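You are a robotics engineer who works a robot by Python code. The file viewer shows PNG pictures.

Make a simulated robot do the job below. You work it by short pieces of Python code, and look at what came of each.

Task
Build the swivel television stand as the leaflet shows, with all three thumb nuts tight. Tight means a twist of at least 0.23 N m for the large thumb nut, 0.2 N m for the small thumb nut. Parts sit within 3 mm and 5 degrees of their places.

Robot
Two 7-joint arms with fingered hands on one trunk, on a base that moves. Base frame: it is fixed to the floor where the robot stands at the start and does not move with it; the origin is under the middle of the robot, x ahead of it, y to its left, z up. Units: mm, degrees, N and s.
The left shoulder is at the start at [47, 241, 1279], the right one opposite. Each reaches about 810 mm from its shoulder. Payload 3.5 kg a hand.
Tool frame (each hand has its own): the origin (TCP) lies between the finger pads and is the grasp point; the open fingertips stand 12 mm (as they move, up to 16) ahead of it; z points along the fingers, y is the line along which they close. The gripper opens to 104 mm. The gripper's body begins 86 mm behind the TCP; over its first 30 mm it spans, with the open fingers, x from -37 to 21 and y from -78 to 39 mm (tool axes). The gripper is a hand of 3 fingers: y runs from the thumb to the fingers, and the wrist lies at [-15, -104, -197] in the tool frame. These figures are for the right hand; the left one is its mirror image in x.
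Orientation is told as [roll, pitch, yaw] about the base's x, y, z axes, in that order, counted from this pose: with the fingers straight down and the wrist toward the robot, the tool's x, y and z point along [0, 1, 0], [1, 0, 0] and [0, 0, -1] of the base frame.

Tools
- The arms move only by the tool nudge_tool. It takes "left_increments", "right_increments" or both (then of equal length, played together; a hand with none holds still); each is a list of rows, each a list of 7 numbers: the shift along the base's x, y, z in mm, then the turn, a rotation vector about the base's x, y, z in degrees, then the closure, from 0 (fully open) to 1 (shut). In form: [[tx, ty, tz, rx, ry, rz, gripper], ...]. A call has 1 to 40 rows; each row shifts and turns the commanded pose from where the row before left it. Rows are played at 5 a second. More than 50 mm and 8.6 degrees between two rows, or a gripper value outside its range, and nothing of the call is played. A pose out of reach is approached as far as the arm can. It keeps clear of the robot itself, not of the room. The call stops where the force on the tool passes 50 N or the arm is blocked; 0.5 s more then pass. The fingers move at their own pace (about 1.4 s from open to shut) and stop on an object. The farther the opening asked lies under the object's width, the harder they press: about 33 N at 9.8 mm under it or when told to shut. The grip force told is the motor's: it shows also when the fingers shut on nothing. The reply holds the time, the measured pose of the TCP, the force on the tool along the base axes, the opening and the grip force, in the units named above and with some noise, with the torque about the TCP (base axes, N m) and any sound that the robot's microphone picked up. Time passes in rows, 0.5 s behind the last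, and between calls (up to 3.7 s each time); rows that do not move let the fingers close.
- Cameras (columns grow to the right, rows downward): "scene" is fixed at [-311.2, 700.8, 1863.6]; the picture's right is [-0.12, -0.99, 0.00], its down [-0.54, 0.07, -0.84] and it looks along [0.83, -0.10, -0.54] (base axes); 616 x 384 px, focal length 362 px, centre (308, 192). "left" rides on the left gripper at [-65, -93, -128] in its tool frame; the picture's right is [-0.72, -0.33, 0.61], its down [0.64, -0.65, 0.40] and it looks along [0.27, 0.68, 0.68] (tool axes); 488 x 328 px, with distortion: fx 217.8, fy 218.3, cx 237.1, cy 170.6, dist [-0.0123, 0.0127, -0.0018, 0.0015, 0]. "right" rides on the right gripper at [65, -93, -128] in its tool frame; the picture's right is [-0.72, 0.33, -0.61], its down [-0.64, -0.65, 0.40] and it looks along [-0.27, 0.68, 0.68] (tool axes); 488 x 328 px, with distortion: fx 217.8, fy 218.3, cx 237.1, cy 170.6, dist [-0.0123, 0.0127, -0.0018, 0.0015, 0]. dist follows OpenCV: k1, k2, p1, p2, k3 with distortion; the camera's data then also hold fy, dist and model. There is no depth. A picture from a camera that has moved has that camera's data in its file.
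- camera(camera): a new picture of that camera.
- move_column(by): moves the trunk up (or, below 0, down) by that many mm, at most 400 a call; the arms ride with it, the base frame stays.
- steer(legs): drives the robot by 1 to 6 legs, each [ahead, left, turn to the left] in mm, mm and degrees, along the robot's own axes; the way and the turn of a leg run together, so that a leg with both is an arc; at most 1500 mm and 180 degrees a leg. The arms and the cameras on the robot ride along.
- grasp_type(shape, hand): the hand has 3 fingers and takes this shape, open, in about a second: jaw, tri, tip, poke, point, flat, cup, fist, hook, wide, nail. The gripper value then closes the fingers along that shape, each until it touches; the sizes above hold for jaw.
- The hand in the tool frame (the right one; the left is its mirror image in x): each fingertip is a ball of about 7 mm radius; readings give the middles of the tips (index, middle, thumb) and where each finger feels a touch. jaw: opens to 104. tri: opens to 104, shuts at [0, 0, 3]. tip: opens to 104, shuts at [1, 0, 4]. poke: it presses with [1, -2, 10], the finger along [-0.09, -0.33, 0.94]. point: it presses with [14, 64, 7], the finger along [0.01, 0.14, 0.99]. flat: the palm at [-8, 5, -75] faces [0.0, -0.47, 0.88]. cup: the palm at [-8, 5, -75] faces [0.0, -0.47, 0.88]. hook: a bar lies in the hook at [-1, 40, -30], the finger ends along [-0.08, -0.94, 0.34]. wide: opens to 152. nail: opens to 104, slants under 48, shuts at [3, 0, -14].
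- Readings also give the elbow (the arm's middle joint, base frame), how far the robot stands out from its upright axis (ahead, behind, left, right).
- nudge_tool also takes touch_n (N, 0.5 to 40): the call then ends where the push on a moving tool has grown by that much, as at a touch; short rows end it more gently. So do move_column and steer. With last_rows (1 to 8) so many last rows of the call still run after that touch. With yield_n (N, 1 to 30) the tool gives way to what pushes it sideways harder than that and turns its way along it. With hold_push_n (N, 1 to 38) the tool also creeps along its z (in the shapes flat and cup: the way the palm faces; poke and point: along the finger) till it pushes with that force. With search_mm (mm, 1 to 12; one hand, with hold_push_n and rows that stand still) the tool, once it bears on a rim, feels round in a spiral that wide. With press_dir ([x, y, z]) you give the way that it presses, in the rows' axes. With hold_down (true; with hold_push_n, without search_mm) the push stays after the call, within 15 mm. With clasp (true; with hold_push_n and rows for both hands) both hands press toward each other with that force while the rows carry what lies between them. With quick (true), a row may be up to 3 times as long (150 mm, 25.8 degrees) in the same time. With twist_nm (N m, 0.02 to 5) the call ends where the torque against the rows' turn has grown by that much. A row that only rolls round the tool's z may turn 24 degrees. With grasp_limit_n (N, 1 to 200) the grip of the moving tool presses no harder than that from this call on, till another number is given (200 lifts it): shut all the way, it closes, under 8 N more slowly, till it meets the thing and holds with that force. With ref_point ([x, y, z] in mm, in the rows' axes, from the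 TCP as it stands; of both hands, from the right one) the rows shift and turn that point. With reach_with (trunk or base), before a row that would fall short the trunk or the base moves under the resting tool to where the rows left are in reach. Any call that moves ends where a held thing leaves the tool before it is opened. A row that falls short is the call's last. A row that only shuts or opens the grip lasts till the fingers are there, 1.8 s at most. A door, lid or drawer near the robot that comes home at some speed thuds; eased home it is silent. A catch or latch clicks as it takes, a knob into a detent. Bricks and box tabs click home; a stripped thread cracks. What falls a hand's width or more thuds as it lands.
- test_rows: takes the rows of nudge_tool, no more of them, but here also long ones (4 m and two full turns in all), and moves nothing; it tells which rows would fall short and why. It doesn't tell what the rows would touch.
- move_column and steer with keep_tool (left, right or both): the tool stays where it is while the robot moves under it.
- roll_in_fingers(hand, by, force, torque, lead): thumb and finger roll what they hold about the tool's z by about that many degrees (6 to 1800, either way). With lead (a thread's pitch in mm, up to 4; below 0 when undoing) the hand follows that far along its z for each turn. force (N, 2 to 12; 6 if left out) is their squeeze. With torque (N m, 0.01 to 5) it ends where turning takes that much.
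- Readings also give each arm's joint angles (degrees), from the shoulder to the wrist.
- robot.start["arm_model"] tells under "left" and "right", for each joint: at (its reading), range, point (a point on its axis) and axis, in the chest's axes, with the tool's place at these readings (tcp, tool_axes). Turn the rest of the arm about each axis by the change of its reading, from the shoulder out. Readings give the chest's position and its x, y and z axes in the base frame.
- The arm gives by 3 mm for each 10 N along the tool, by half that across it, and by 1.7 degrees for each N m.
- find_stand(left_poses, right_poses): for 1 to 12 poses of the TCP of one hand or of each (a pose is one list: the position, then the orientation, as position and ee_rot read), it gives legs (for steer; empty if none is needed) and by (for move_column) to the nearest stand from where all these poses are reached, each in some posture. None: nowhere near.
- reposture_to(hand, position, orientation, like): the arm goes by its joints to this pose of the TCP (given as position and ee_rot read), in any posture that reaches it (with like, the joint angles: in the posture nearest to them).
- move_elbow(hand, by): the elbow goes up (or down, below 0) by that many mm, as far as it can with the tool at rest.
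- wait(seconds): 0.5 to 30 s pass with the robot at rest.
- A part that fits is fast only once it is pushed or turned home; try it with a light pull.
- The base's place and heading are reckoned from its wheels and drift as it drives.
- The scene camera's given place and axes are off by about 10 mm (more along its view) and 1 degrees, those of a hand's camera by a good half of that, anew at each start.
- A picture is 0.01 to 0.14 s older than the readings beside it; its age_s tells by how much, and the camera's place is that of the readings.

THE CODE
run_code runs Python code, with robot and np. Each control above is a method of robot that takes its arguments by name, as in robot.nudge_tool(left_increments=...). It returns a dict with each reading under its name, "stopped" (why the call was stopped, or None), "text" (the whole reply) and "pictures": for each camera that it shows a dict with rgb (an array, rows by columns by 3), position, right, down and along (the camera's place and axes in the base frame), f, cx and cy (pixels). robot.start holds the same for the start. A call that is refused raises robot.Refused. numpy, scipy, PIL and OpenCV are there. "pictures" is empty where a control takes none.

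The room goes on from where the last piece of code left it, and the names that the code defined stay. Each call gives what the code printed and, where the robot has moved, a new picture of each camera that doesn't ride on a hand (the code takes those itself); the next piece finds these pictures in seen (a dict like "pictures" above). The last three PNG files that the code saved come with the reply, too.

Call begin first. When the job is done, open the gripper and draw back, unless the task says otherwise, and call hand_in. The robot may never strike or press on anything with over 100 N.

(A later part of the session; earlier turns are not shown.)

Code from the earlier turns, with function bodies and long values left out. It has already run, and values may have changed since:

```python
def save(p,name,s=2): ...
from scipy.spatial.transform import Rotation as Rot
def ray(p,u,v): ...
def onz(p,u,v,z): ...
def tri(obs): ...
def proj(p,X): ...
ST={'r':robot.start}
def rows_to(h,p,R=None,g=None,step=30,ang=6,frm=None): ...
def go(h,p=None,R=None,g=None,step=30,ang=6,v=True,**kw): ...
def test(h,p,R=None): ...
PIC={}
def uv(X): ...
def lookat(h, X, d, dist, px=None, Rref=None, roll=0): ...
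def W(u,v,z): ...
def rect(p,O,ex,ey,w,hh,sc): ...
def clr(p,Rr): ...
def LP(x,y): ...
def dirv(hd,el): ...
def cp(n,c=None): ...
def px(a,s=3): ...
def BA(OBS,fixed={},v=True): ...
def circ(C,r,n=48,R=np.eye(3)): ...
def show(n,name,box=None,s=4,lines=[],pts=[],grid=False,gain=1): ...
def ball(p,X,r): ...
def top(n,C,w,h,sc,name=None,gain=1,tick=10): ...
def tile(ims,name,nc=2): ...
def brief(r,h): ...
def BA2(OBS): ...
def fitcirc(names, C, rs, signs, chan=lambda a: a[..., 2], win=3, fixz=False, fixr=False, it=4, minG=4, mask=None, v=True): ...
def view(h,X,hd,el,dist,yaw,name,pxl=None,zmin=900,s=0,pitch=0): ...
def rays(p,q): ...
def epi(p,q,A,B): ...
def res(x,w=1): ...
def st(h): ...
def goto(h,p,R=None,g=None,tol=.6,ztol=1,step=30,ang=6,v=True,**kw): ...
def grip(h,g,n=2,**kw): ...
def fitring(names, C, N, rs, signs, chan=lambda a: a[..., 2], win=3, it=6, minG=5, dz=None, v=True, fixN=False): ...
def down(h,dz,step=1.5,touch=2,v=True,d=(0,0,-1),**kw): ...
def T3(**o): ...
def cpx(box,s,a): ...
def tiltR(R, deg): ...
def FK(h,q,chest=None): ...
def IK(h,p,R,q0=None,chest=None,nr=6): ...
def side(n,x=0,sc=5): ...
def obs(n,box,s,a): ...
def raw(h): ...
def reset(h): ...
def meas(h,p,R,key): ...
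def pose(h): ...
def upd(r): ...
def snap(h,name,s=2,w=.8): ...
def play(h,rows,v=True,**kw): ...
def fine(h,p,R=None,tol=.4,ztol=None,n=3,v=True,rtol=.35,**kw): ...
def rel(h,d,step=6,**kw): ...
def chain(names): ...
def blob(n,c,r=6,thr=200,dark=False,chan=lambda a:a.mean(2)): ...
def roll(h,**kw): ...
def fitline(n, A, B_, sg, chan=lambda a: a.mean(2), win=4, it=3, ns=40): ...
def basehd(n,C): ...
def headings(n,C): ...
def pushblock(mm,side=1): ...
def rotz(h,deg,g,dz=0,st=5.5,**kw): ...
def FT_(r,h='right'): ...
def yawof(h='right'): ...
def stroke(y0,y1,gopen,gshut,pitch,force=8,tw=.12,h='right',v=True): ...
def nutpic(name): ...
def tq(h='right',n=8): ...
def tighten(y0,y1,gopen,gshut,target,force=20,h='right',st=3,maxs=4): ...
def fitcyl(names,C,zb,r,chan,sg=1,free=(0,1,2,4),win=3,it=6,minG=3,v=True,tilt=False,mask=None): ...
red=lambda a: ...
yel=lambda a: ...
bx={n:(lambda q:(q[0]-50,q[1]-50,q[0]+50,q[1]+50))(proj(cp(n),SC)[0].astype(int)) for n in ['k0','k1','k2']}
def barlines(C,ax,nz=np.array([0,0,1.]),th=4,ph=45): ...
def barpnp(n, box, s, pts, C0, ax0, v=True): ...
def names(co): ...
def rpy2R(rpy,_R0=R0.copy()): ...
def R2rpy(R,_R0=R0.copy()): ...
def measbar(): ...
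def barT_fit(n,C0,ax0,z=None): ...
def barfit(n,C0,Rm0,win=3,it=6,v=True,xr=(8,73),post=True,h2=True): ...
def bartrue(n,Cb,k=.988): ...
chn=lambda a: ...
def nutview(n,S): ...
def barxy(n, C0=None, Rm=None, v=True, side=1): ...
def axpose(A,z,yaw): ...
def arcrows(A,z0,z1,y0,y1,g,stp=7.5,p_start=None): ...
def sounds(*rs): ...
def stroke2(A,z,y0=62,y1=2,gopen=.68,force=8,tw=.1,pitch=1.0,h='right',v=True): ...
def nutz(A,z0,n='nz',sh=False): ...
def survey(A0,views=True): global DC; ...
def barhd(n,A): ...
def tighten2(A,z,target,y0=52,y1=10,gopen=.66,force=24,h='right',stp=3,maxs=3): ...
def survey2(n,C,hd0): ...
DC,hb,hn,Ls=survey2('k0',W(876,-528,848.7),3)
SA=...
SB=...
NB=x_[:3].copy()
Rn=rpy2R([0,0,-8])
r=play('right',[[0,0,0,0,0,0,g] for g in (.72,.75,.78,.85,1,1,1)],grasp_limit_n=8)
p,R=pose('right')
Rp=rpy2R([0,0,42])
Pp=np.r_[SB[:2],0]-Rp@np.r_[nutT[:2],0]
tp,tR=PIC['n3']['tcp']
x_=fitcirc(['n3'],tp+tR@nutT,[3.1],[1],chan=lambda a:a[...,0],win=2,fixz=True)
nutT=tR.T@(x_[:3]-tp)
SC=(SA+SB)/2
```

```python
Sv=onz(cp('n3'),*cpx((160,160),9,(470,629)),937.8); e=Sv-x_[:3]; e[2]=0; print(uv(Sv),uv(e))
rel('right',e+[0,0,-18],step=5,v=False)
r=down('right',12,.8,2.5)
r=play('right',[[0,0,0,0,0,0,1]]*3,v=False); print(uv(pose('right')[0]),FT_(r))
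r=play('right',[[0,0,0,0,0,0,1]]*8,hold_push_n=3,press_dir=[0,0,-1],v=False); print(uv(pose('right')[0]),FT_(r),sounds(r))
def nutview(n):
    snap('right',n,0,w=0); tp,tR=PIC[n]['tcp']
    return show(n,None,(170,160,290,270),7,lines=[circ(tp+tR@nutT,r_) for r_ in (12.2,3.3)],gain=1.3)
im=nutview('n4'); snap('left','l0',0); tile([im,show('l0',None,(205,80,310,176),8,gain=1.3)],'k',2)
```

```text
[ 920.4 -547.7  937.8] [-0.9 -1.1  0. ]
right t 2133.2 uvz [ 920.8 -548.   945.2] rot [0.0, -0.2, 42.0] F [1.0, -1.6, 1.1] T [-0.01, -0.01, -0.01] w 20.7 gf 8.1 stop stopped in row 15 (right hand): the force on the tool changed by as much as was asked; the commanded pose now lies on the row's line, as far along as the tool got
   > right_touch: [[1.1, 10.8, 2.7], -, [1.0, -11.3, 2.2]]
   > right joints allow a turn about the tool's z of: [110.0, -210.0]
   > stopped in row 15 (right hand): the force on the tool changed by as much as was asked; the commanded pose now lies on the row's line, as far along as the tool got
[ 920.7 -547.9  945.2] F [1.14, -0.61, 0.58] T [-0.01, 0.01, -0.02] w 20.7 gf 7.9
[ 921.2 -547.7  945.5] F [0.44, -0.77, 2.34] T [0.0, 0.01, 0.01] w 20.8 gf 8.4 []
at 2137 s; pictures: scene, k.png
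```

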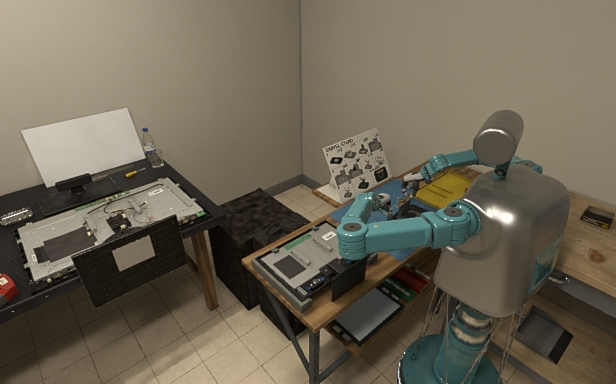

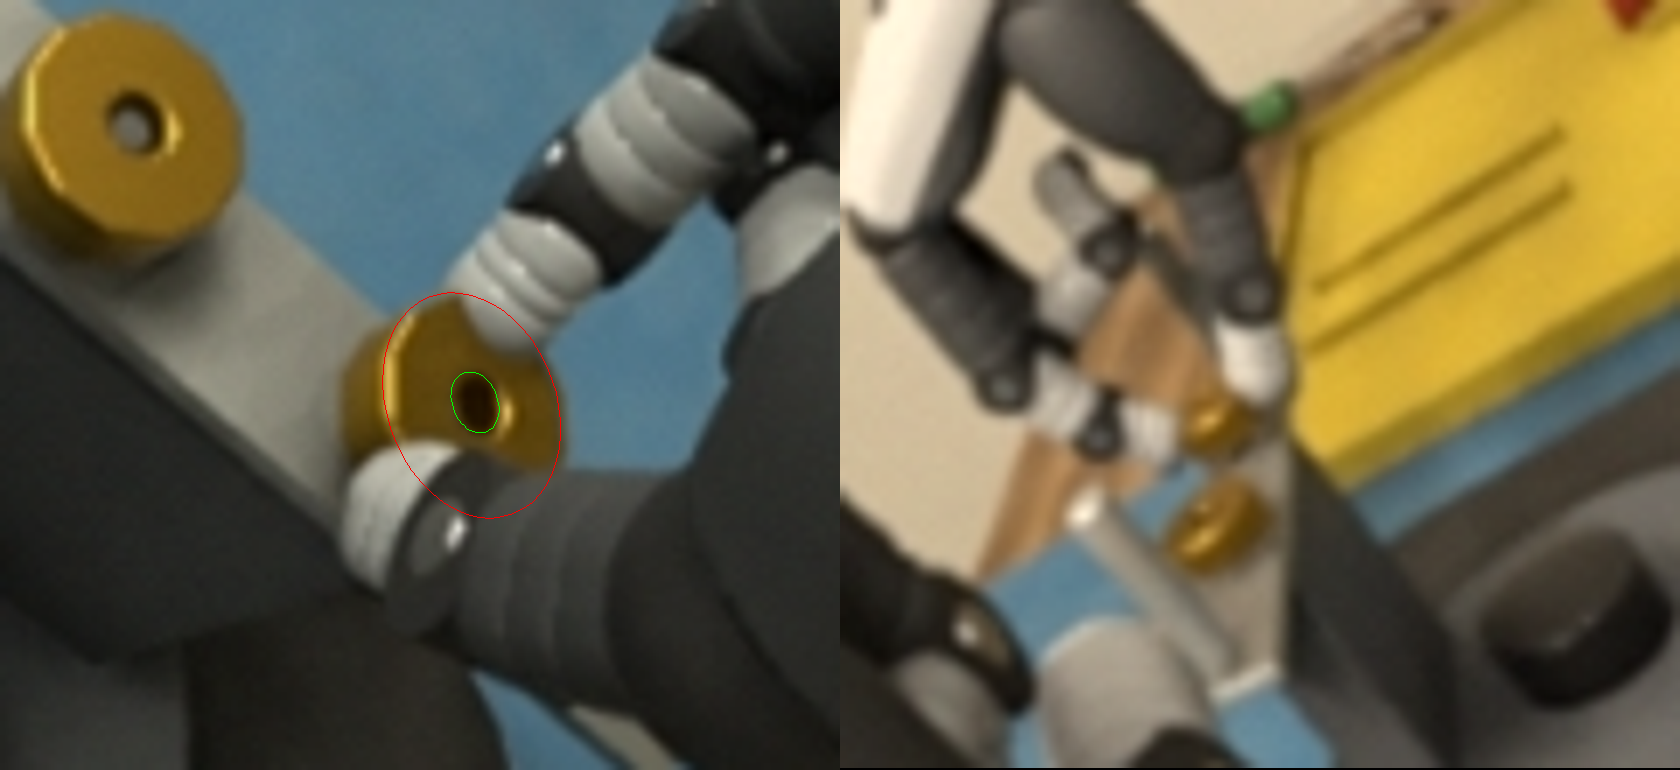

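```python
r=rotz('right',-34,1,st=4,twist_nm=.12,v=False); r=play('right',[[0,0,0,0,0,0,1]]*3,v=False); print(yawof('right'),uv(pose('right')[0]),FT_(r),r.get('right_touch'))
assert r['right_grip_width']>12
r=play('right',[[0,0,0,0,0,0,g] for g in (.8,.72,.66,.66,.66)],v=False)
snap('right','n0',0)
r=rotz('right',28,.66,touch_n=4,v=False); snap('right','n1',0)
r=rotz('right',28,.66,touch_n=4,v=False); snap('right','n2',0)
r=rotz('right',-24,.66,touch_n=4,v=False)
rel('right',[0,0,60],step=10,v=False); snap('right','n3',0)
view('right',SB,70,50,170,70,'n4',zmin=990)
view('right',SB,30,80,190,38,'n5',zmin=1000)
NS_=['n0','n1','n2','n3','n4','n5']
x_=fitcirc(NS_,SB+[0,0,7.5],[3.1],[1],chan=lambda a:a[...,0],win=4,it=6)
ims=[]
for n in NS_:
    q=proj(cp(n),x_[:3])[0].astype(int); ims.append(show(n,None,(q[0]-35,q[1]-35,q[0]+35,q[1]+35),7,lines=[circ(x_[:3],3.1),circ(x_[:3],12.2)],gain=1.3))
tile(ims,'k',3)
```

```text
7.805877519121607 [ 921.5 -547.5  945.7] F [1.06, -0.39, 2.86] T [-0.01, -0.01, 0.04] w 17.2 gf 7.8 [[1.4, 11.7, 3.3], None, [0.7, -11.6, 2.3]]
circle [ 920.3 -547.7  944.8] r [3.1] n 432 med 0.4
at 2156 s; pictures: scene, k.png
```

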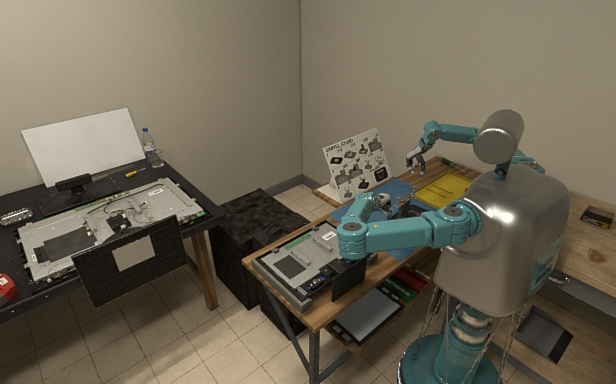

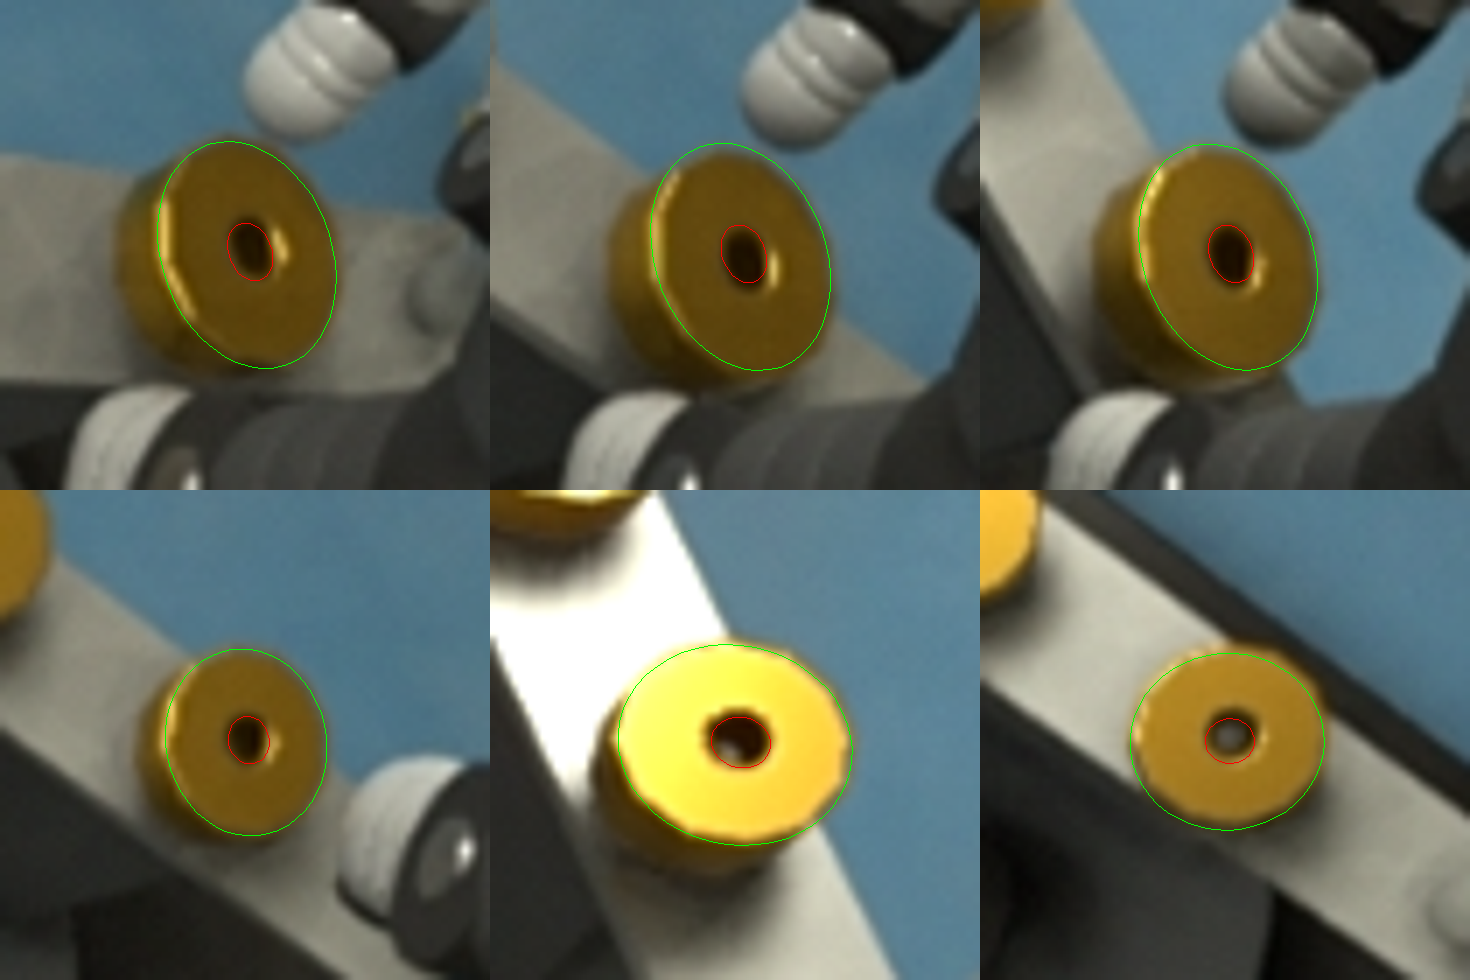

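```python
def stroke2(A,z,y0=67,y1=7,gopen=.68,force=8,tw=.09,pitch=1.0,h='right',v=True):
    p,R=pose(h); y=yawof(h)
    if abs(y-y0)>1:
        r=play(h,arcrows(A,z,z,y,y0,gopen,p_start=p),touch_n=4,v=False)
        if r['stopped']: print('STOP back',r['stopped']); return r,'hit'
    fine(h,*axpose(A,z,y0),tol=.7,ztol=.8,n=1,v=False,rtol=.6)
    r0=play(h,[[0,0,0,0,0,0,1]]*4,grasp_limit_n=force,v=False)
    if r0[h+'_grip_width']<10: print('slip at close'); return r0,'slip'
    r=play(h,arcrows(A,z,z-pitch*abs(y1-y0)/360,y0,y1,1,6),twist_nm=tw,v=False); st_=r['stopped']
    r2=play(h,[[0,0,0,0,0,0,1]]*3,v=False)
    tx=lambda r:[t and (t[0],t[2]) for t in (r.get(h+'_touch') or [])][::2]
    if v: print('yaw',r2[h+'_ee_rot'][2],uv(pose(h)[0]),'F0',r0[h+'_mean force'],'| F',r2[h+'_mean force'],'tz',r[h+'_wrist_torque'][2],r2[h+'_wrist_torque'][2],tx(r2),r2[h+'_grip_width'],'TWIST' if st_ else '',sounds(r0,r,r2))
    if r2[h+'_grip_width']<10: return r2,'slip'
    play(h,[[0,0,0,0,0,0,gopen]]*2,v=False); return r2,('twist' if st_ else None)
AXA=np.r_[SA[:2],940.0]
AX=x_[:3].copy(); tipC=np.array([0.4,-.7,0])
go('right',AX+[0,0,75],rpy2R([0,0,45]),.68,v=False)
goto('right',*axpose(AX,965,45),step=12,v=False)
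goto('right',*axpose(AX,943.3,45),step=5,tol=.4,touch_n=3)
zn=nutz(AX,944.8); zt=943.3
for i in range(12):
    r,why=stroke2(AX,zt); zt-=1/6
    if why: break
    if i%6==5: zn=nutz(AX,zn-1)
print(why,zt)
```

```text
right t 2160.7 uvz [ 920.1 -548.9  943.6] rot [0.0, 0.1, 45.1] F [-1.0, -0.4, 0.5] T [-0.02, 0.01, -0.02] w 33.2 gf 0.1 stop None
   > right joints allow a turn about the tool's z of: [120.0, -210.0]
   fine 1 err [0. 0. 0.]
   nut top z 944.1, off axis 0.2
yaw 7.0 [ 919.7 -546.2  943.3] F0 [0.42, 0.78, 0.21] | F [2.43, -0.37, 0.18] tz 0.04 0.03 [(0.9, 3.8), (0.2, 3.5)] 16.8  []
yaw 6.8 [ 922.  -547.9  941.9] F0 [0.31, -0.2, -0.04] | F [-0.25, -0.71, -0.17] tz 0.08 0.04 [(0.7, 4.2), (-0.7, 3.4)] 20.7  []
yaw 7.2 [ 920.3 -547.4  941.7] F0 [-0.01, 0.0, 0.08] | F [-0.21, 0.22, 1.72] tz 0.03 -0.02 [(0.3, 2.4), (0.0, 3.4)] 21.1  []
yaw 7.2 [ 920.  -548.6  944.1] F0 [0.15, -0.12, 0.09] | F [-0.38, 0.0, -0.08] tz 0.01 0.01 [(0.9, 3.2), (-2.1, 3.1)] 23.1  []
yaw 6.8 [ 921.3 -550.3  942.3] F0 [0.65, 0.38, 0.22] | F [-0.14, 0.08, -0.23] tz 0.01 0.02 [(0.9, 4.3), (0.0, 4.1)] 17.9  []
yaw 7.1 [ 920.8 -548.8  941.9] F0 [0.44, 0.6, 0.2] | F [0.39, 0.72, 0.22] tz 0.02 0.01 [(1.9, 4.1), (0.5, 3.3)] 19.4  []
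   nut top z 944.2, off axis 1.3
yaw 7.1 [ 920.7 -546.9  942.1] F0 [-0.07, 0.79, 0.04] | F [1.91, 1.9, 0.24] tz 0.01 0.01 [(0.2, 4.5), (0.0, 1.2)] 20.0  []
yaw 6.9 [ 920.  -549.4  941.4] F0 [0.22, 0.24, -0.07] | F [0.32, -0.63, 0.04] tz 0.02 0.06 [(1.3, 3.4), (-1.1, 3.0)] 19.4  []
yaw 7.1 [ 920.4 -550.1  943.4] F0 [0.78, 0.51, 0.07] | F [-0.3, -0.29, 0.06] tz 0.0 0.04 [(1.0, 4.6), (-0.8, 3.0)] 17.9  []
yaw 7.0 [ 919.3 -548.1  939.9] F0 [0.44, -0.26, 0.06] | F [1.95, 0.06, 0.0] tz 0.03 0.05 [(1.1, 2.8), (0.0, 1.5)] 23.1  []
yaw 7.4 [ 919.2 -547.7  941.7] F0 [-0.8, -0.86, 0.01] | F [-0.03, -0.39, 0.18] tz 0.02 -0.01 [(0.0, 3.8), (-0.1, 2.3)] 19.1  []
yaw 6.5 [ 922.1 -549.4  941.6] F0 [0.35, -0.61, 0.23] | F [-0.65, -1.67, -0.19] tz 0.04 0.03 [(0.3, 4.1), (-0.1, 3.3)] 17.4  []
   nut top z 943.1, off axis -0.8
None 941.3000000000004
at 2273 s; pictures: scene
```

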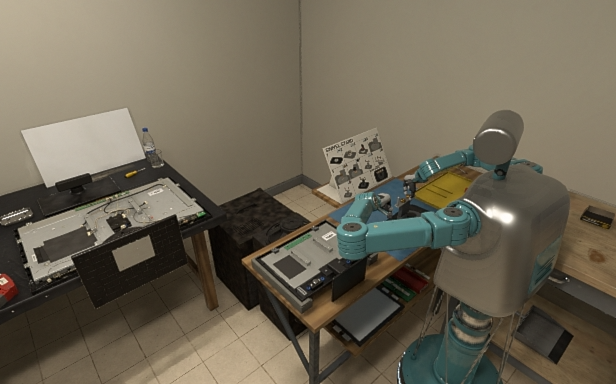

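```python
for i in range(24):
    r,why=stroke2(AX,max(zt,939.8)); zt-=1/6
    if why or r['right_wrist_torque'][2]>.085: break
    if i%6==5: zn=nutz(AX,zn-1)
print(i,why,zt)
im=nutview('n4'); snap('left','l0',0); tile([im,show('l0',None,(205,80,310,176),8,gain=1.3)],'k',2)
```

```text
yaw 6.9 [ 919.7 -548.4  940.5] F0 [0.05, -0.19, 0.29] | F [-0.52, -0.02, -0.04] tz 0.06 0.02 [(0.2, 4.4), (0.3, 2.7)] 20.3  []
yaw 7.3 [ 919.6 -549.1  940.2] F0 [0.65, -0.18, 0.13] | F [-0.67, -2.67, 0.11] tz 0.07 0.0 [(1.1, 5.3), (-0.9, 3.0)] 18.5  []
yaw 7.0 [ 921.4 -546.6  939.8] F0 [-0.57, -0.49, 0.1] | F [-0.09, 2.12, 0.17] tz 0.04 0.02 [(-1.0, 3.9), (-0.1, 2.7)] 19.4  []
yaw 7.2 [ 921.  -549.1  940.2] F0 [0.48, 0.03, -0.03] | F [0.36, 0.2, -0.02] tz 0.09 0.1 [(-2.3, 8.4), (0.1, 3.1)] 16.7  []
3 None 940.6333333333339
at 2312 s; pictures: scene, k.png
```

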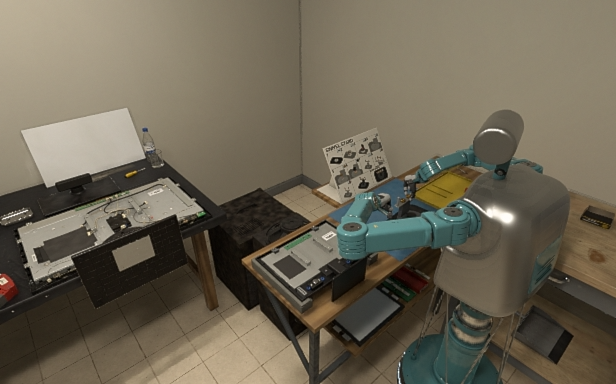

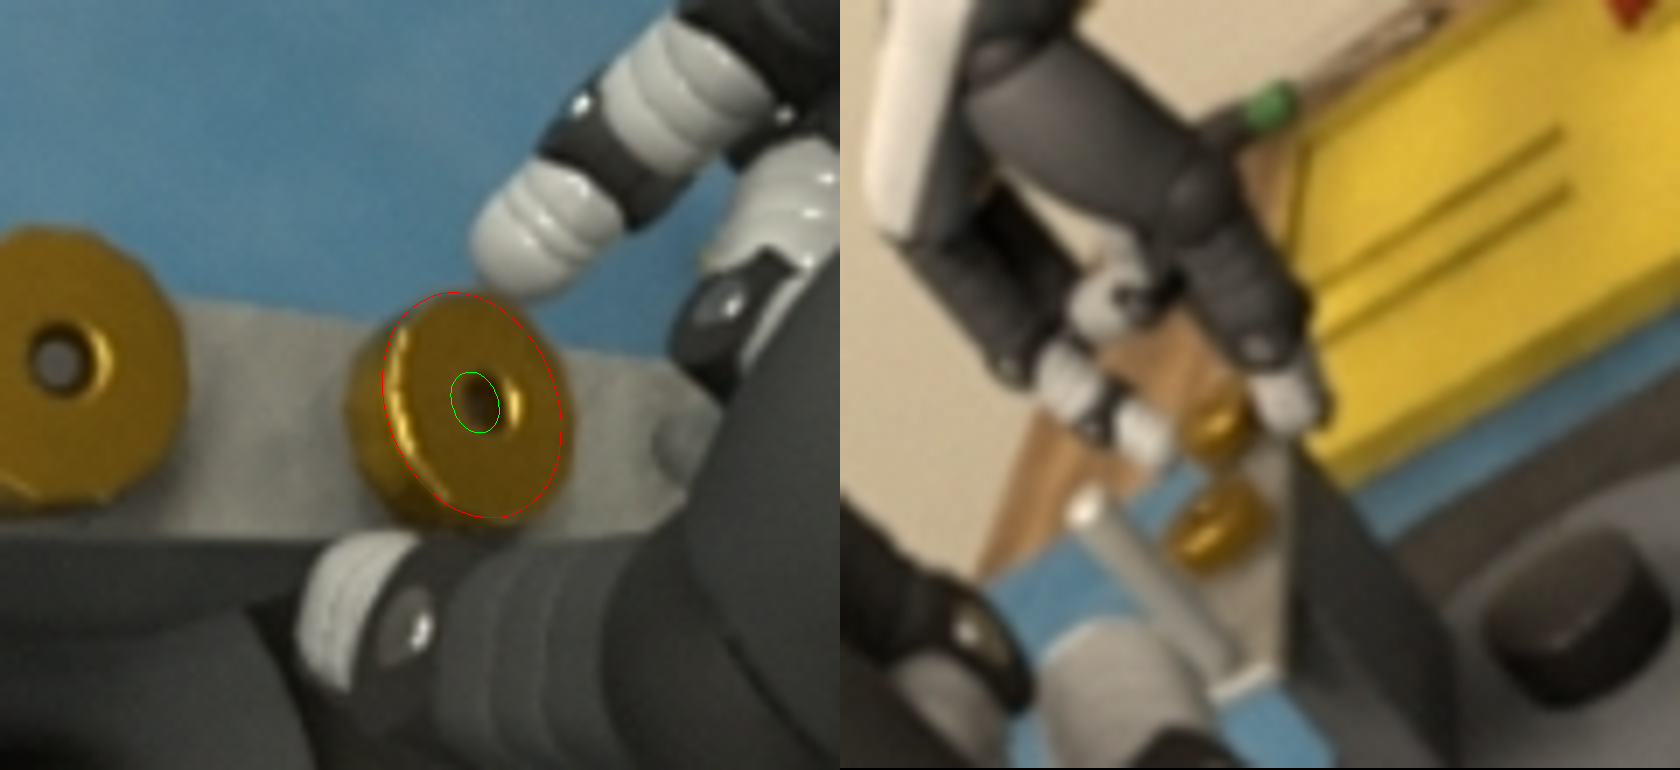

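```python
for i in range(28):
    r,why=stroke2(AX,940.6,y0=60,y1=15)
    if why or r['right_wrist_torque'][2]>.085: break
    if i%8==7: zn=nutz(AX,zn-1)
print(i,why)
im=nutview('n4'); snap('left','l0',0); tile([im,show('l0',None,(205,80,310,176),8,gain=1.3)],'k',2)
```

```text
yaw 15.0 [ 919.6 -548.3  940.6] F0 [0.02, -0.4, 0.07] | F [-1.98, 0.54, -0.25] tz 0.01 0.02 [(0.1, 3.7), (0.5, 2.3)] 20.8  []
yaw 15.2 [ 920.3 -547.5  939.5] F0 [-0.11, -0.39, -0.08] | F [-0.33, 0.36, -0.35] tz 0.04 0.02 [(0.0, 3.8), (-0.6, 2.9)] 21.0  []
yaw 14.8 [ 919.9 -548.   941.1] F0 [-0.03, -0.2, 0.01] | F [-0.6, 0.08, -0.26] tz 0.01 0.04 [(0.6, 3.8), (-0.2, 2.0)] 21.4  []
yaw 15.0 [ 920.9 -547.5  941.2] F0 [0.73, 1.12, 0.0] | F [1.41, 0.24, 0.19] tz 0.08 0.03 [(0.6, 4.2), (1.0, 2.7)] 19.7  []
yaw 14.8 [ 921.1 -548.8  939.6] F0 [0.39, 0.19, 0.07] | F [1.84, 1.04, 0.41] tz 0.01 0.01 [(-0.5, 3.5), (1.0, 3.1)] 16.6  []
yaw 15.3 [ 921.1 -549.   940.2] F0 [-0.03, -0.21, 0.21] | F [-0.31, 0.17, -0.03] tz 0.0 0.03 [(0.4, 3.8), (0.9, 2.6)] 20.1  []
yaw 15.0 [ 920.4 -548.4  939.4] F0 [0.25, 0.26, 0.08] | F [-0.19, 0.57, 0.03] tz 0.0 0.02 [(0.1, 3.8), (0.3, 3.2)] 19.3  []
yaw 15.3 [ 920.9 -547.1  938.5] F0 [0.17, -0.01, -0.03] | F [0.29, -0.53, -0.03] tz 0.03 0.01 [(-0.9, 3.9), (0.9, 3.1)] 16.9  []
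   nut top z 941.1, off axis -1.7
yaw 15.2 [ 921.8 -547.6  941.5] F0 [0.05, -0.37, -0.03] | F [2.04, 0.03, -0.24] tz 0.0 0.06 [(0.2, 3.5), (-0.1, 3.3)] 18.9  []
yaw 15.0 [ 920.2 -550.3  940.9] F0 [0.4, 0.09, 0.03] | F [0.79, -0.24, -0.11] tz 0.02 0.03 [(-0.2, 3.5), (0.3, 2.8)] 17.9  []
yaw 15.0 [ 919.8 -548.   939.4] F0 [0.18, -0.38, 0.17] | F [2.29, 0.13, 0.17] tz 0.01 0.05 [(-0.4, 4.1), (1.2, 1.9)] 20.1  []
yaw 15.2 [ 920.4 -548.9  940.4] F0 [-0.13, -0.56, 0.23] | F [0.43, -0.79, 0.17] tz 0.04 0.02 [(0.1, 3.3), (0.8, 2.6)] 16.5  []
yaw 15.0 [ 919.5 -550.6  941.6] F0 [0.22, 0.27, 0.14] | F [0.24, 0.36, -0.08] tz 0.04 0.0 [(-0.1, 4.5), (1.8, 2.7)] 16.8  []
yaw 14.9 [ 921.8 -546.6  940.4] F0 [-0.4, -0.65, 0.03] | F [2.36, -1.12, 1.49] tz 0.04 0.04 [(0.9, 4.3), (1.9, 2.7)] 16.7  []
yaw 15.2 [ 919.5 -548.8  939.3] F0 [0.31, 0.58, 0.3] | F [1.54, -2.25, -0.02] tz 0.08 0.08 [(0.0, 3.4), (-0.3, 3.5)] 18.5  []
yaw 15.0 [ 920.8 -548.9  940.5] F0 [-0.21, 0.04, 0.1] | F [-0.62, -2.39, 0.07] tz 0.06 0.07 [(-0.2, 3.1), (0.2, 2.8)] 21.9  []
   nut top z 939.3, off axis -1.2
yaw 36.9 [ 921.  -547.7  940.5] F0 [-0.03, 0.32, 0.12] | F [0.18, 0.82, 0.0] tz 0.09 0.12 [(-0.8, 3.4), (0.0, 2.5)] 18.0 TWIST []
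16 twist
at 2458 s; pictures: scene, k.png
```

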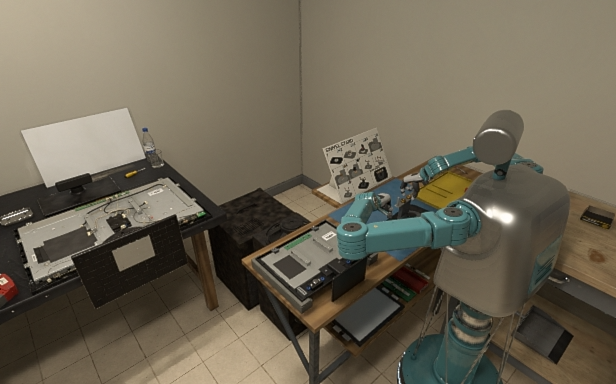

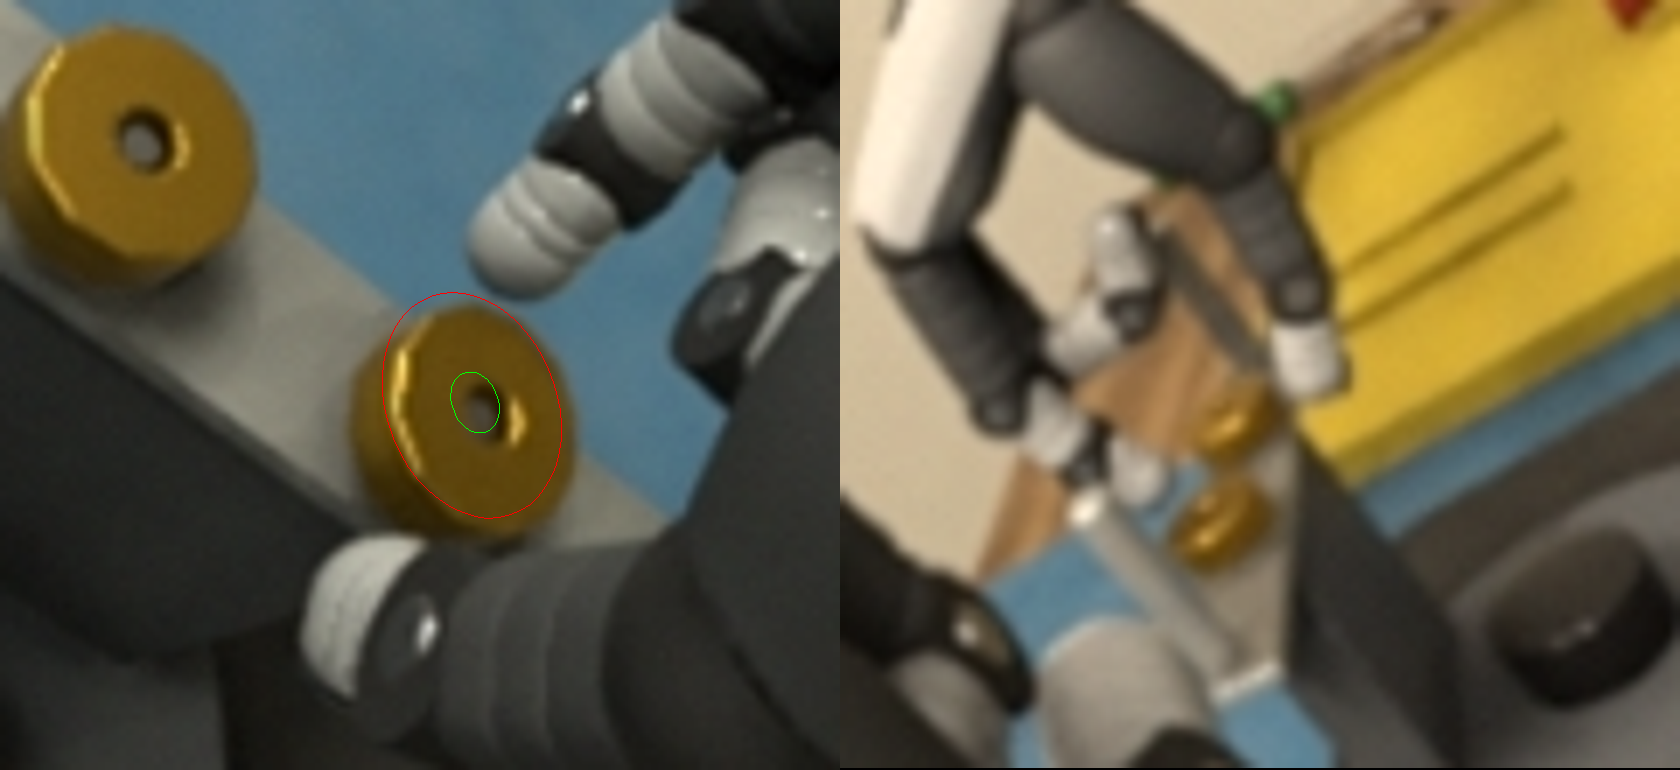

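```python
def burst(A,z,target,y0,y1,force=30,gopen=.66,h='right',stp=3,ns=2,nh=6):
    assert ST['r'][h+'_grip_width']>28
    p,R=pose(h); y=yawof(h)
    if abs(y-y0)>1:
        r=play(h,arcrows(A,z,z,y,y0,gopen,p_start=p),touch_n=4,v=False)
        if r['stopped']: print('STOP',r['stopped']); return 'hit',[]
    T0,F0=tq(h,10)
    fine(h,*axpose(A,z,y0),tol=.5,ztol=.6,n=1,v=False,rtol=.6); nutz(A,A[2])
    r=play(h,[[0,0,0,0,0,0,1]]*5,grasp_limit_n=force,v=False); w0=r[h+'_grip_width']
    print('closed',uv(pose(h)[0]),FT_(r),(r.get(h+'_touch') or [])[::2])
    if w0<9: return 'slip',[]
    y=y0; log=[]; why=None
    while y-stp>=y1:
        r=play(h,[[0,0,0,0,0,-stp,1]],v=False); y-=stp; T,F=tq(h,ns); t=(T[2]*ns+r[h+'_wrist_torque'][2])/(ns+1)-T0[2]; log.append(t); s=ST['r']; tc=(s.get(h+'_touch') or [])[::2]
        print(s[h+'_ee_rot'][2],'Tz %.3f'%t,pose(h)[1].T@F,s[h+'_grip_force'],s[h+'_grip_width'],tc,sounds(r))
        if s[h+'_grip_width']<8 or r['stopped']: return 'slip',log
        if np.linalg.norm(F[:2])>5.5 or s[h+'_grip_width']<w0-2.5 or (tc and tc[1] and abs(tc[1][0])>3.8): why='unsteady'; break
        if t>target:
            T,F=tq(h,nh); print('hold Tz %.3f (zero %.3f)'%(T[2]-T0[2],T0[2])); log.append(T[2]-T0[2])
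            if ST['r'][h+'_grip_width']<8: return 'slip',log
            if T[2]-T0[2]>target-.01: why='tight'; break
    r=play(h,[[0,0,0,0,0,2.5,1]]*2,v=False)
    if r[h+'_grip_width']<8: return 'slip',log
    play(h,[[0,0,0,0,0,0,gopen]]*2,v=False); return why,log
AX=np.r_[AX[:2],940.0]
why,lg=burst(AX,939.6,.255,54,20); print(why)
```

```text
nut top z 939.6, off axis -0.4
closed [ 920.4 -547.6  938.5] F [0.72, 0.15, 0.14] T [-0.02, -0.02, -0.07] w 14.9 gf 29.8 [[1.3, 11.0, 3.8], [0.1, -12.8, 3.1]]
51.1 Tz -0.016 [ 0.2  0.  -0.2] 29.8 14.4 [[1.2, 9.8, 3.6], [-0.5, -12.8, 2.8]] []
48.1 Tz 0.007 [ 0.7 -0.2  0.2] 30.1 14.5 [[1.2, 10.2, 4.0], [-1.5, -13.2, 3.7]] []
45.1 Tz 0.084 [ 0.4 -0.3 -0.2] 30.1 14.4 [[1.4, 9.2, 3.7], [0.5, -12.8, 3.6]] []
42.1 Tz 0.154 [ 0.8 -0.8  0.1] 29.8 14.0 [[1.3, 10.4, 4.5], [-0.4, -12.9, 3.4]] []
39.1 Tz 0.151 [-0.5 -0.5  0. ] 30.2 14.0 [[0.6, 10.0, 3.3], [1.3, -13.4, 3.6]] []
36.1 Tz 0.171 [-0.2 -0.4  0.4] 29.6 14.0 [[0.4, 9.8, 4.1], [0.9, -12.9, 2.4]] []
33.2 Tz 0.177 [-2.  -2.5  0.1] 30.0 14.0 [[1.2, 9.8, 4.2], [0.4, -13.7, 3.4]] []
30.1 Tz 0.174 [-1.5 -2.1  0.2] 30.1 14.0 [[2.1, 9.6, 3.6], [0.9, -13.4, 2.7]] []
27.1 Tz 0.191 [-1.7 -1.1  0.2] 30.0 13.9 [[0.8, 9.3, 3.8], [0.2, -12.7, 2.6]] []
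24.3 Tz 0.251 [-2.4 -2.1 -0.3] 29.8 13.8 [[1.4, 10.3, 4.0], [1.8, -13.8, 3.4]] []
21.1 Tz 0.204 [-2.4 -0.3 -0.2] 30.2 13.7 [[1.0, 9.1, 4.3], [2.4, -12.5, 2.7]] []
None
at 2488 s; pictures: scene
```

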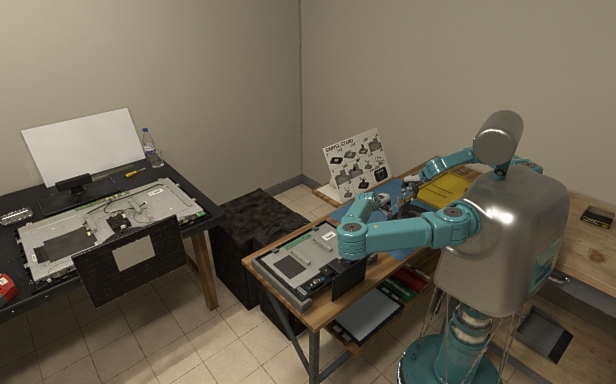

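```python
def burst(A,z,target,y0,y1,force=30,gopen=.66,h='right',stp=3,ns=2,nh=6,pre=6):
    assert ST['r'][h+'_grip_width']>28
    p,R=pose(h); y=yawof(h)
    if abs(y-y0)>1:
        r=play(h,arcrows(A,z,z,y,y0,gopen,p_start=p),touch_n=4,v=False)
        if r['stopped']: print('STOP',r['stopped']); return 'hit',[]
    T0,F0=tq(h,12)
    fine(h,*axpose(A,z,y0),tol=.5,ztol=.6,n=1,v=False,rtol=.6); nutz(A,A[2])
    r=play(h,[[0,0,0,0,0,0,1]]*5,grasp_limit_n=force,v=False); w0=r[h+'_grip_width']
    print('closed',uv(pose(h)[0]),FT_(r),(r.get(h+'_touch') or [])[::2])
    if w0<9: return 'slip',[]
    y=y0; log=[]; why=None; first=True
    while y-stp>=y1:
        a=pre if first else stp; first=False; R=pose(h)[1]; c=R@np.array([.8,-1.7,0]); d=c-Rot.from_rotvec([0,0,-a],degrees=True).as_matrix()@c
        r=play(h,[[*map(float,d),0,0,-a,1]],v=False); y-=a; T,F=tq(h,ns); t=(T[2]*ns+r[h+'_wrist_torque'][2])/(ns+1)-T0[2]; log.append(t); s=ST['r']; tc=(s.get(h+'_touch') or [])[::2]
        print(s[h+'_ee_rot'][2],'Tz %.3f'%t,pose(h)[1].T@F,s[h+'_grip_force'],s[h+'_grip_width'],tc,sounds(r))
        if s[h+'_grip_width']<8 or r['stopped']: return 'slip',log
        if np.linalg.norm(F[:2])>5.5 or s[h+'_grip_width']<w0-2.5 or (tc and tc[1] and abs(tc[1][0])>3.8): why='unsteady'; break
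        if t>target:
            T,F=tq(h,nh); print('hold Tz %.3f (zero %.3f)'%(T[2]-T0[2],T0[2])); log.append(T[2]-T0[2])
            if ST['r'][h+'_grip_width']<8: return 'slip',log
            if T[2]-T0[2]>target-.01: why='tight'; break
    r=play(h,[[0,0,0,0,0,3,1]]*2,v=False)
    if r[h+'_grip_width']<8: return 'slip',log
    play(h,[[0,0,0,0,0,0,gopen]]*2,v=False); return why,log
why,lg=burst(AX,939.8,.26,55,19); print(why)
```

```text
nut top z 939.0, off axis -0.2
closed [ 921.1 -548.   940.1] F [-1.06, 0.64, 0.03] T [0.06, 0.02, 0.06] w 16.9 gf 29.6 [[-0.1, 9.8, 3.5], [-0.8, -13.0, 1.5]]
49.4 Tz 0.168 [ 3.5 -1.4  0.1] 30.5 16.5 [[-0.5, 10.1, 3.2], [-0.1, -13.7, 2.1]] []
46.2 Tz 0.198 [ 1.4 -2.4 -0.2] 29.8 16.5 [[0.3, 10.2, 2.5], [0.8, -14.6, 2.7]] []
43.4 Tz 0.204 [ 1.1 -2.3 -0.1] 30.1 16.7 [[-0.4, 9.2, 2.8], [1.8, -13.5, 2.1]] []
40.2 Tz 0.201 [ 0.1 -0.9  0.4] 29.9 16.6 [[-0.2, 9.0, 3.2], [1.3, -14.4, 2.4]] []
37.5 Tz 0.204 [ 1.6 -2.2 -0.1] 29.8 16.6 [[-0.5, 10.2, 3.5], [1.7, -13.5, 2.0]] []
34.4 Tz 0.228 [ 1.1 -2.6  0.1] 30.3 16.6 [[0.3, 10.1, 3.8], [1.5, -14.5, 2.9]] []
31.3 Tz 0.228 [-0.  -3.6  0.1] 29.4 15.9 [[-0.3, 10.2, 4.4], [1.5, -13.2, 1.9]] []
28.3 Tz 0.254 [ 0.1 -1.3  0.1] 29.6 15.8 [[0.0, 11.3, 3.9], [1.9, -13.0, 2.1]] []
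25.3 Tz 0.241 [ 1.2 -2.5  0.1] 29.6 15.8 [[0.1, 9.7, 4.3], [2.0, -13.5, 1.6]] []
22.4 Tz 0.258 [-1.1 -4.3  0.1] 29.8 15.8 [[-0.1, 9.6, 3.7], [0.6, -13.8, 1.9]] []
19.4 Tz 0.284 [ 0.2 -3.6 -0.1] 30.2 15.8 [[-0.2, 10.9, 4.1], [0.9, -14.0, 1.6]] []
hold Tz 0.269 (zero 0.009)
tight
at 2521 s; pictures: scene
```

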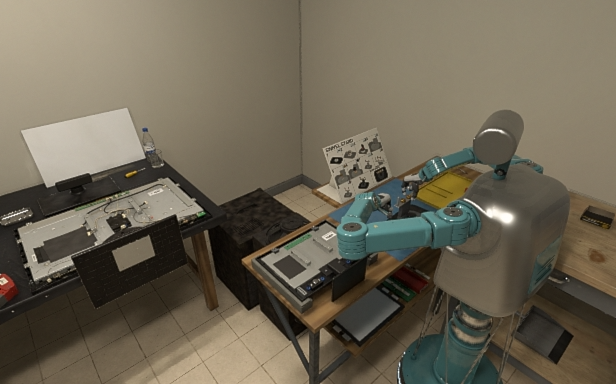

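```python
rel('right',[0,0,75],step=10,v=False)
view('right',SA,30,80,200,38,'k1',zmin=1000)
view('right',SA,0,55,190,35,'k2',zmin=995)
view('right',SA,70,55,190,70,'k3',zmin=995)
view('right',SA,40,60,170,38,'k4',zmin=990)
KS=['k1','k2','k3','k4']
def fitnut(KS,A0):
    return fitcirc(KS,A0,[12.2],[1],chan=lambda a:a[...,2]-a[...,0]*.8,win=4,it=6,mask=lambda n,q,e:np.ones(len(e),bool) if n in('k0','k1') else (e@(A0-cp(n)['position']))>0)
xa=fitnut(KS,AXA); xb=fitnut(KS,AX)
ims=[]
for n in KS:
    q=proj(cp(n),SC)[0].astype(int); ims.append(show(n,None,(q[0]-55,q[1]-50,q[0]+55,q[1]+50),6,lines=[circ(x[:3],r_) for x in (xa,xb) for r_ in (3.1,12.2)],gain=1.2))
tile(ims,'k',2)
```

```text
circle [ 918.4 -501.7  940.6] r [12.2] n 180 med 0.2
circle [ 918.7 -547.5  940.4] r [12.4] n 180 med 0.29
at 2532 s; pictures: scene, k.png
```

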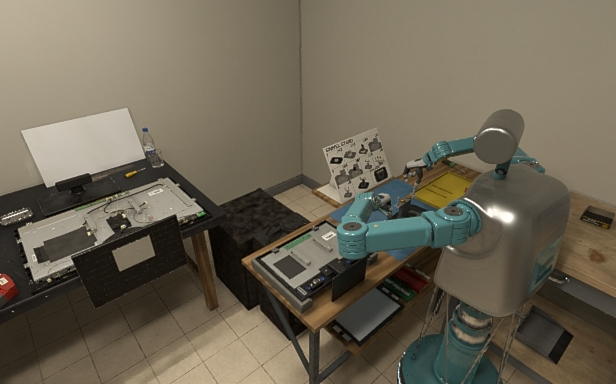

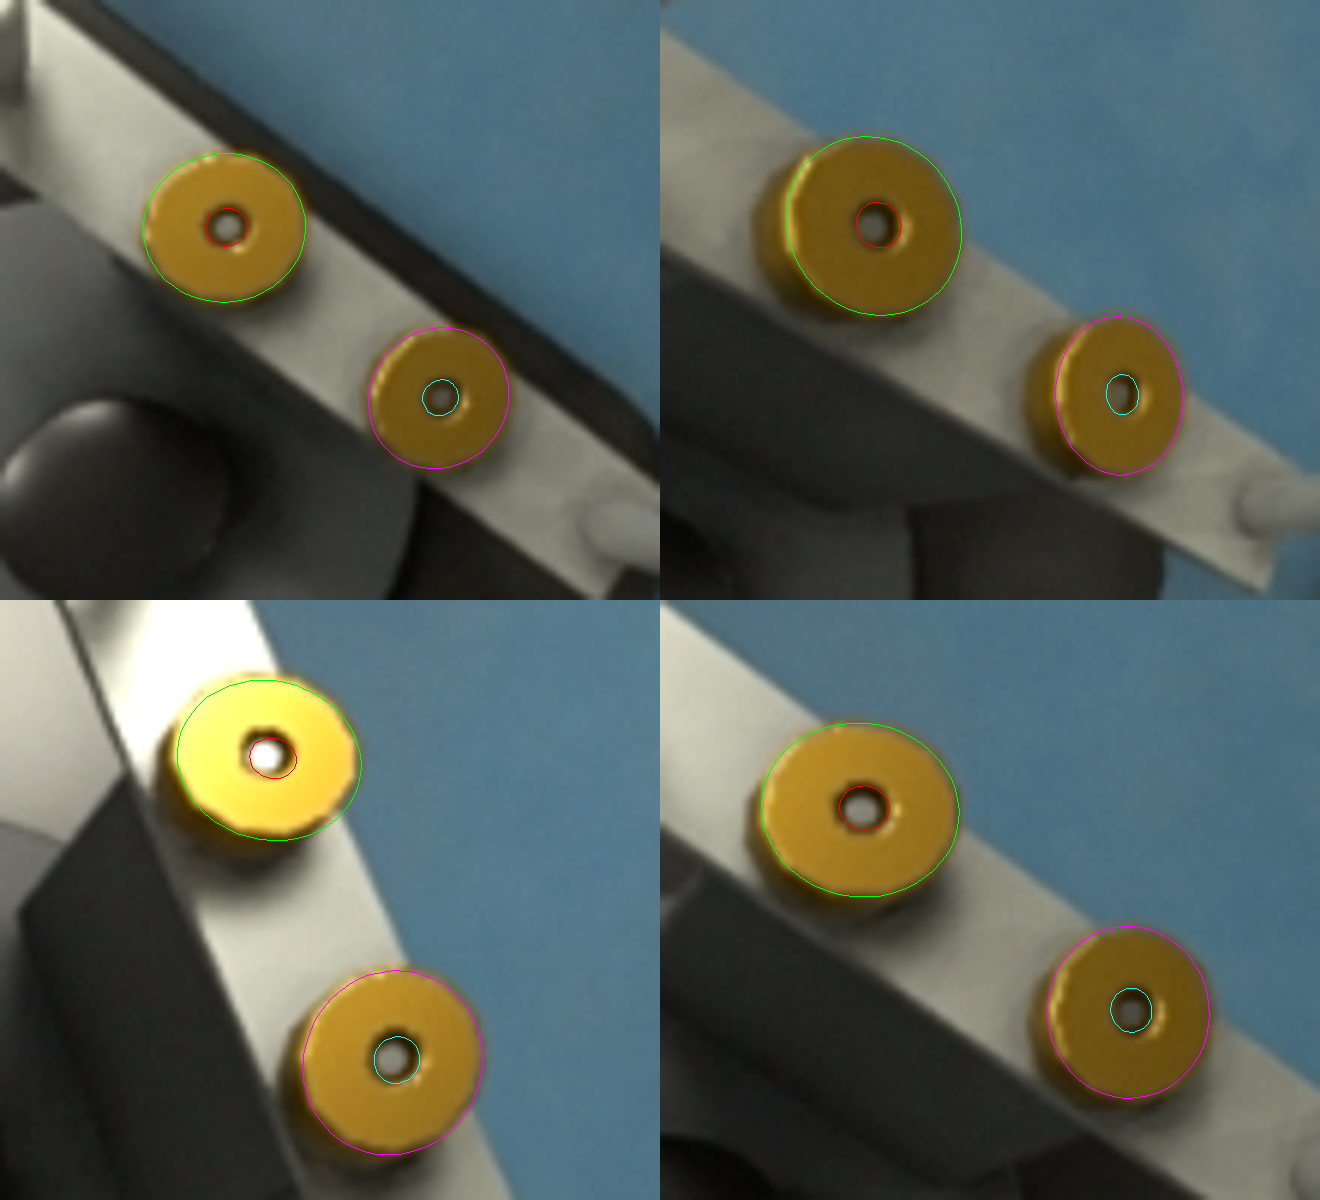

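```python
AXA=xa[:3].copy(); AXB=xb[:3].copy()
go('right',AXA+[0,0,80],rpy2R([0,0,50]),.66,v=False)
goto('right',*axpose(AXA,962,50),step=12,v=False)
goto('right',*axpose(AXA,940,50),step=4,tol=.4,ztol=.5,touch_n=3)
why,lg=burst(AXA,939.9,.255,50,19); print(why)
```

```text
right t 2537.1 uvz [ 920.  -501.9  939.6] rot [0.1, -0.1, 50.1] F [-0.7, 0.0, 0.0] T [0.01, 0.03, 0.0] w 35.8 gf 0.0 stop None
   > right joints allow a turn about the tool's z of: [120.0, -210.0]
   fine 1 err [ 0.2 -0.  -0.1]
   nut top z 940.0, off axis -1.3
closed [ 919.8 -502.2  939.9] F [0.22, -0.44, 0.03] T [0.03, -0.02, -0.08] w 17.6 gf 29.4 [[0.3, 9.9, 3.6], [-0.1, -13.4, 3.1]]
44.2 Tz -0.058 [ 1.  -0.6  0.1] 30.1 16.5 [[0.3, 10.0, 3.6], [-0.3, -13.6, 1.8]] []
41.2 Tz -0.004 [ 1.3 -0.6 -0.1] 30.5 16.9 [[2.0, 10.0, 3.0], [-0.3, -12.1, 1.7]] []
38.2 Tz 0.049 [ 0.9 -0.1 -0.1] 29.8 16.9 [[1.3, 10.0, 2.4], [-0.4, -12.7, 2.1]] []
35.5 Tz 0.076 [-0.  -0.2  0. ] 30.1 16.8 [[0.5, 9.6, 4.2], [0.4, -13.0, 1.2]] []
32.3 Tz 0.169 [ 0.2  0.1 -0. ] 30.3 16.9 [[0.5, 10.4, 2.4], [0.5, -13.3, 1.4]] []
29.7 Tz 0.219 [-0.5  0.4 -0.2] 29.9 16.8 [[-0.4, 10.3, 3.0], [1.1, -13.3, 1.4]] []
26.5 Tz 0.256 [ 0.4  0.4 -0.2] 30.0 16.8 [[0.0, 10.3, 2.5], [0.7, -13.1, 2.3]] []
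hold Tz 0.268 (zero 0.001)
tight
at 2562 s; pictures: scene
```

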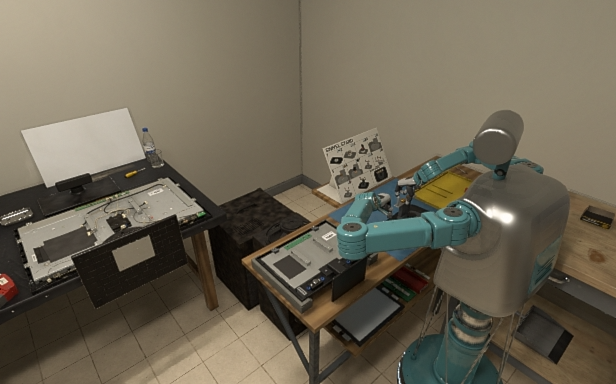

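```python
rel('right',[0,0,80],step=10,v=False)
view('right',DC,30,85,270,35,'k0',zmin=1005)
DC,hb,hn,Ls=survey2('k0',DC,2)
SC=(AXA+AXB)/2; axS=(AXA-AXB); axS[2]=0; axS/=np.linalg.norm(axS)
PA=np.r_[SC[:2],974]+66.3*axS; PB=np.r_[SC[:2],974]-66.3*axS
PC_=np.r_[SC[:2],960]
view('right',PC_,35,80,210,38,'k1',zmin=1010)
view('right',PC_,0,55,210,35,'k2',zmin=1005)
view('right',PC_,80,55,210,75,'k3',zmin=1005)
view('right',PC_,40,55,200,40,'k4',zmin=1005)
ims=[]
for P_ in (PA,PB):
  for n in KS:
    q=proj(cp(n),P_)[0].astype(int); bx[n,id(P_)]=(q[0]-25,q[1]-25,q[0]+25,q[1]+25); ims.append(show(n,None,bx[n,id(P_)],8,lines=[circ(P_,5),circ(P_,3.7)],gain=1.1))
tile(ims,'k',4)
top('k0',W(875,-528,848.7),280,220,4,'kt',gain=1.4)
```

```text
circle [ 873.4 -526.8  848.7] r [64.5] n 45 med 0.0
base 3.65 (0.06)  bar far 1.27 (0.09) near 1.04 (0.11)
at 2575 s; pictures: scene, k.png, kt.png
```

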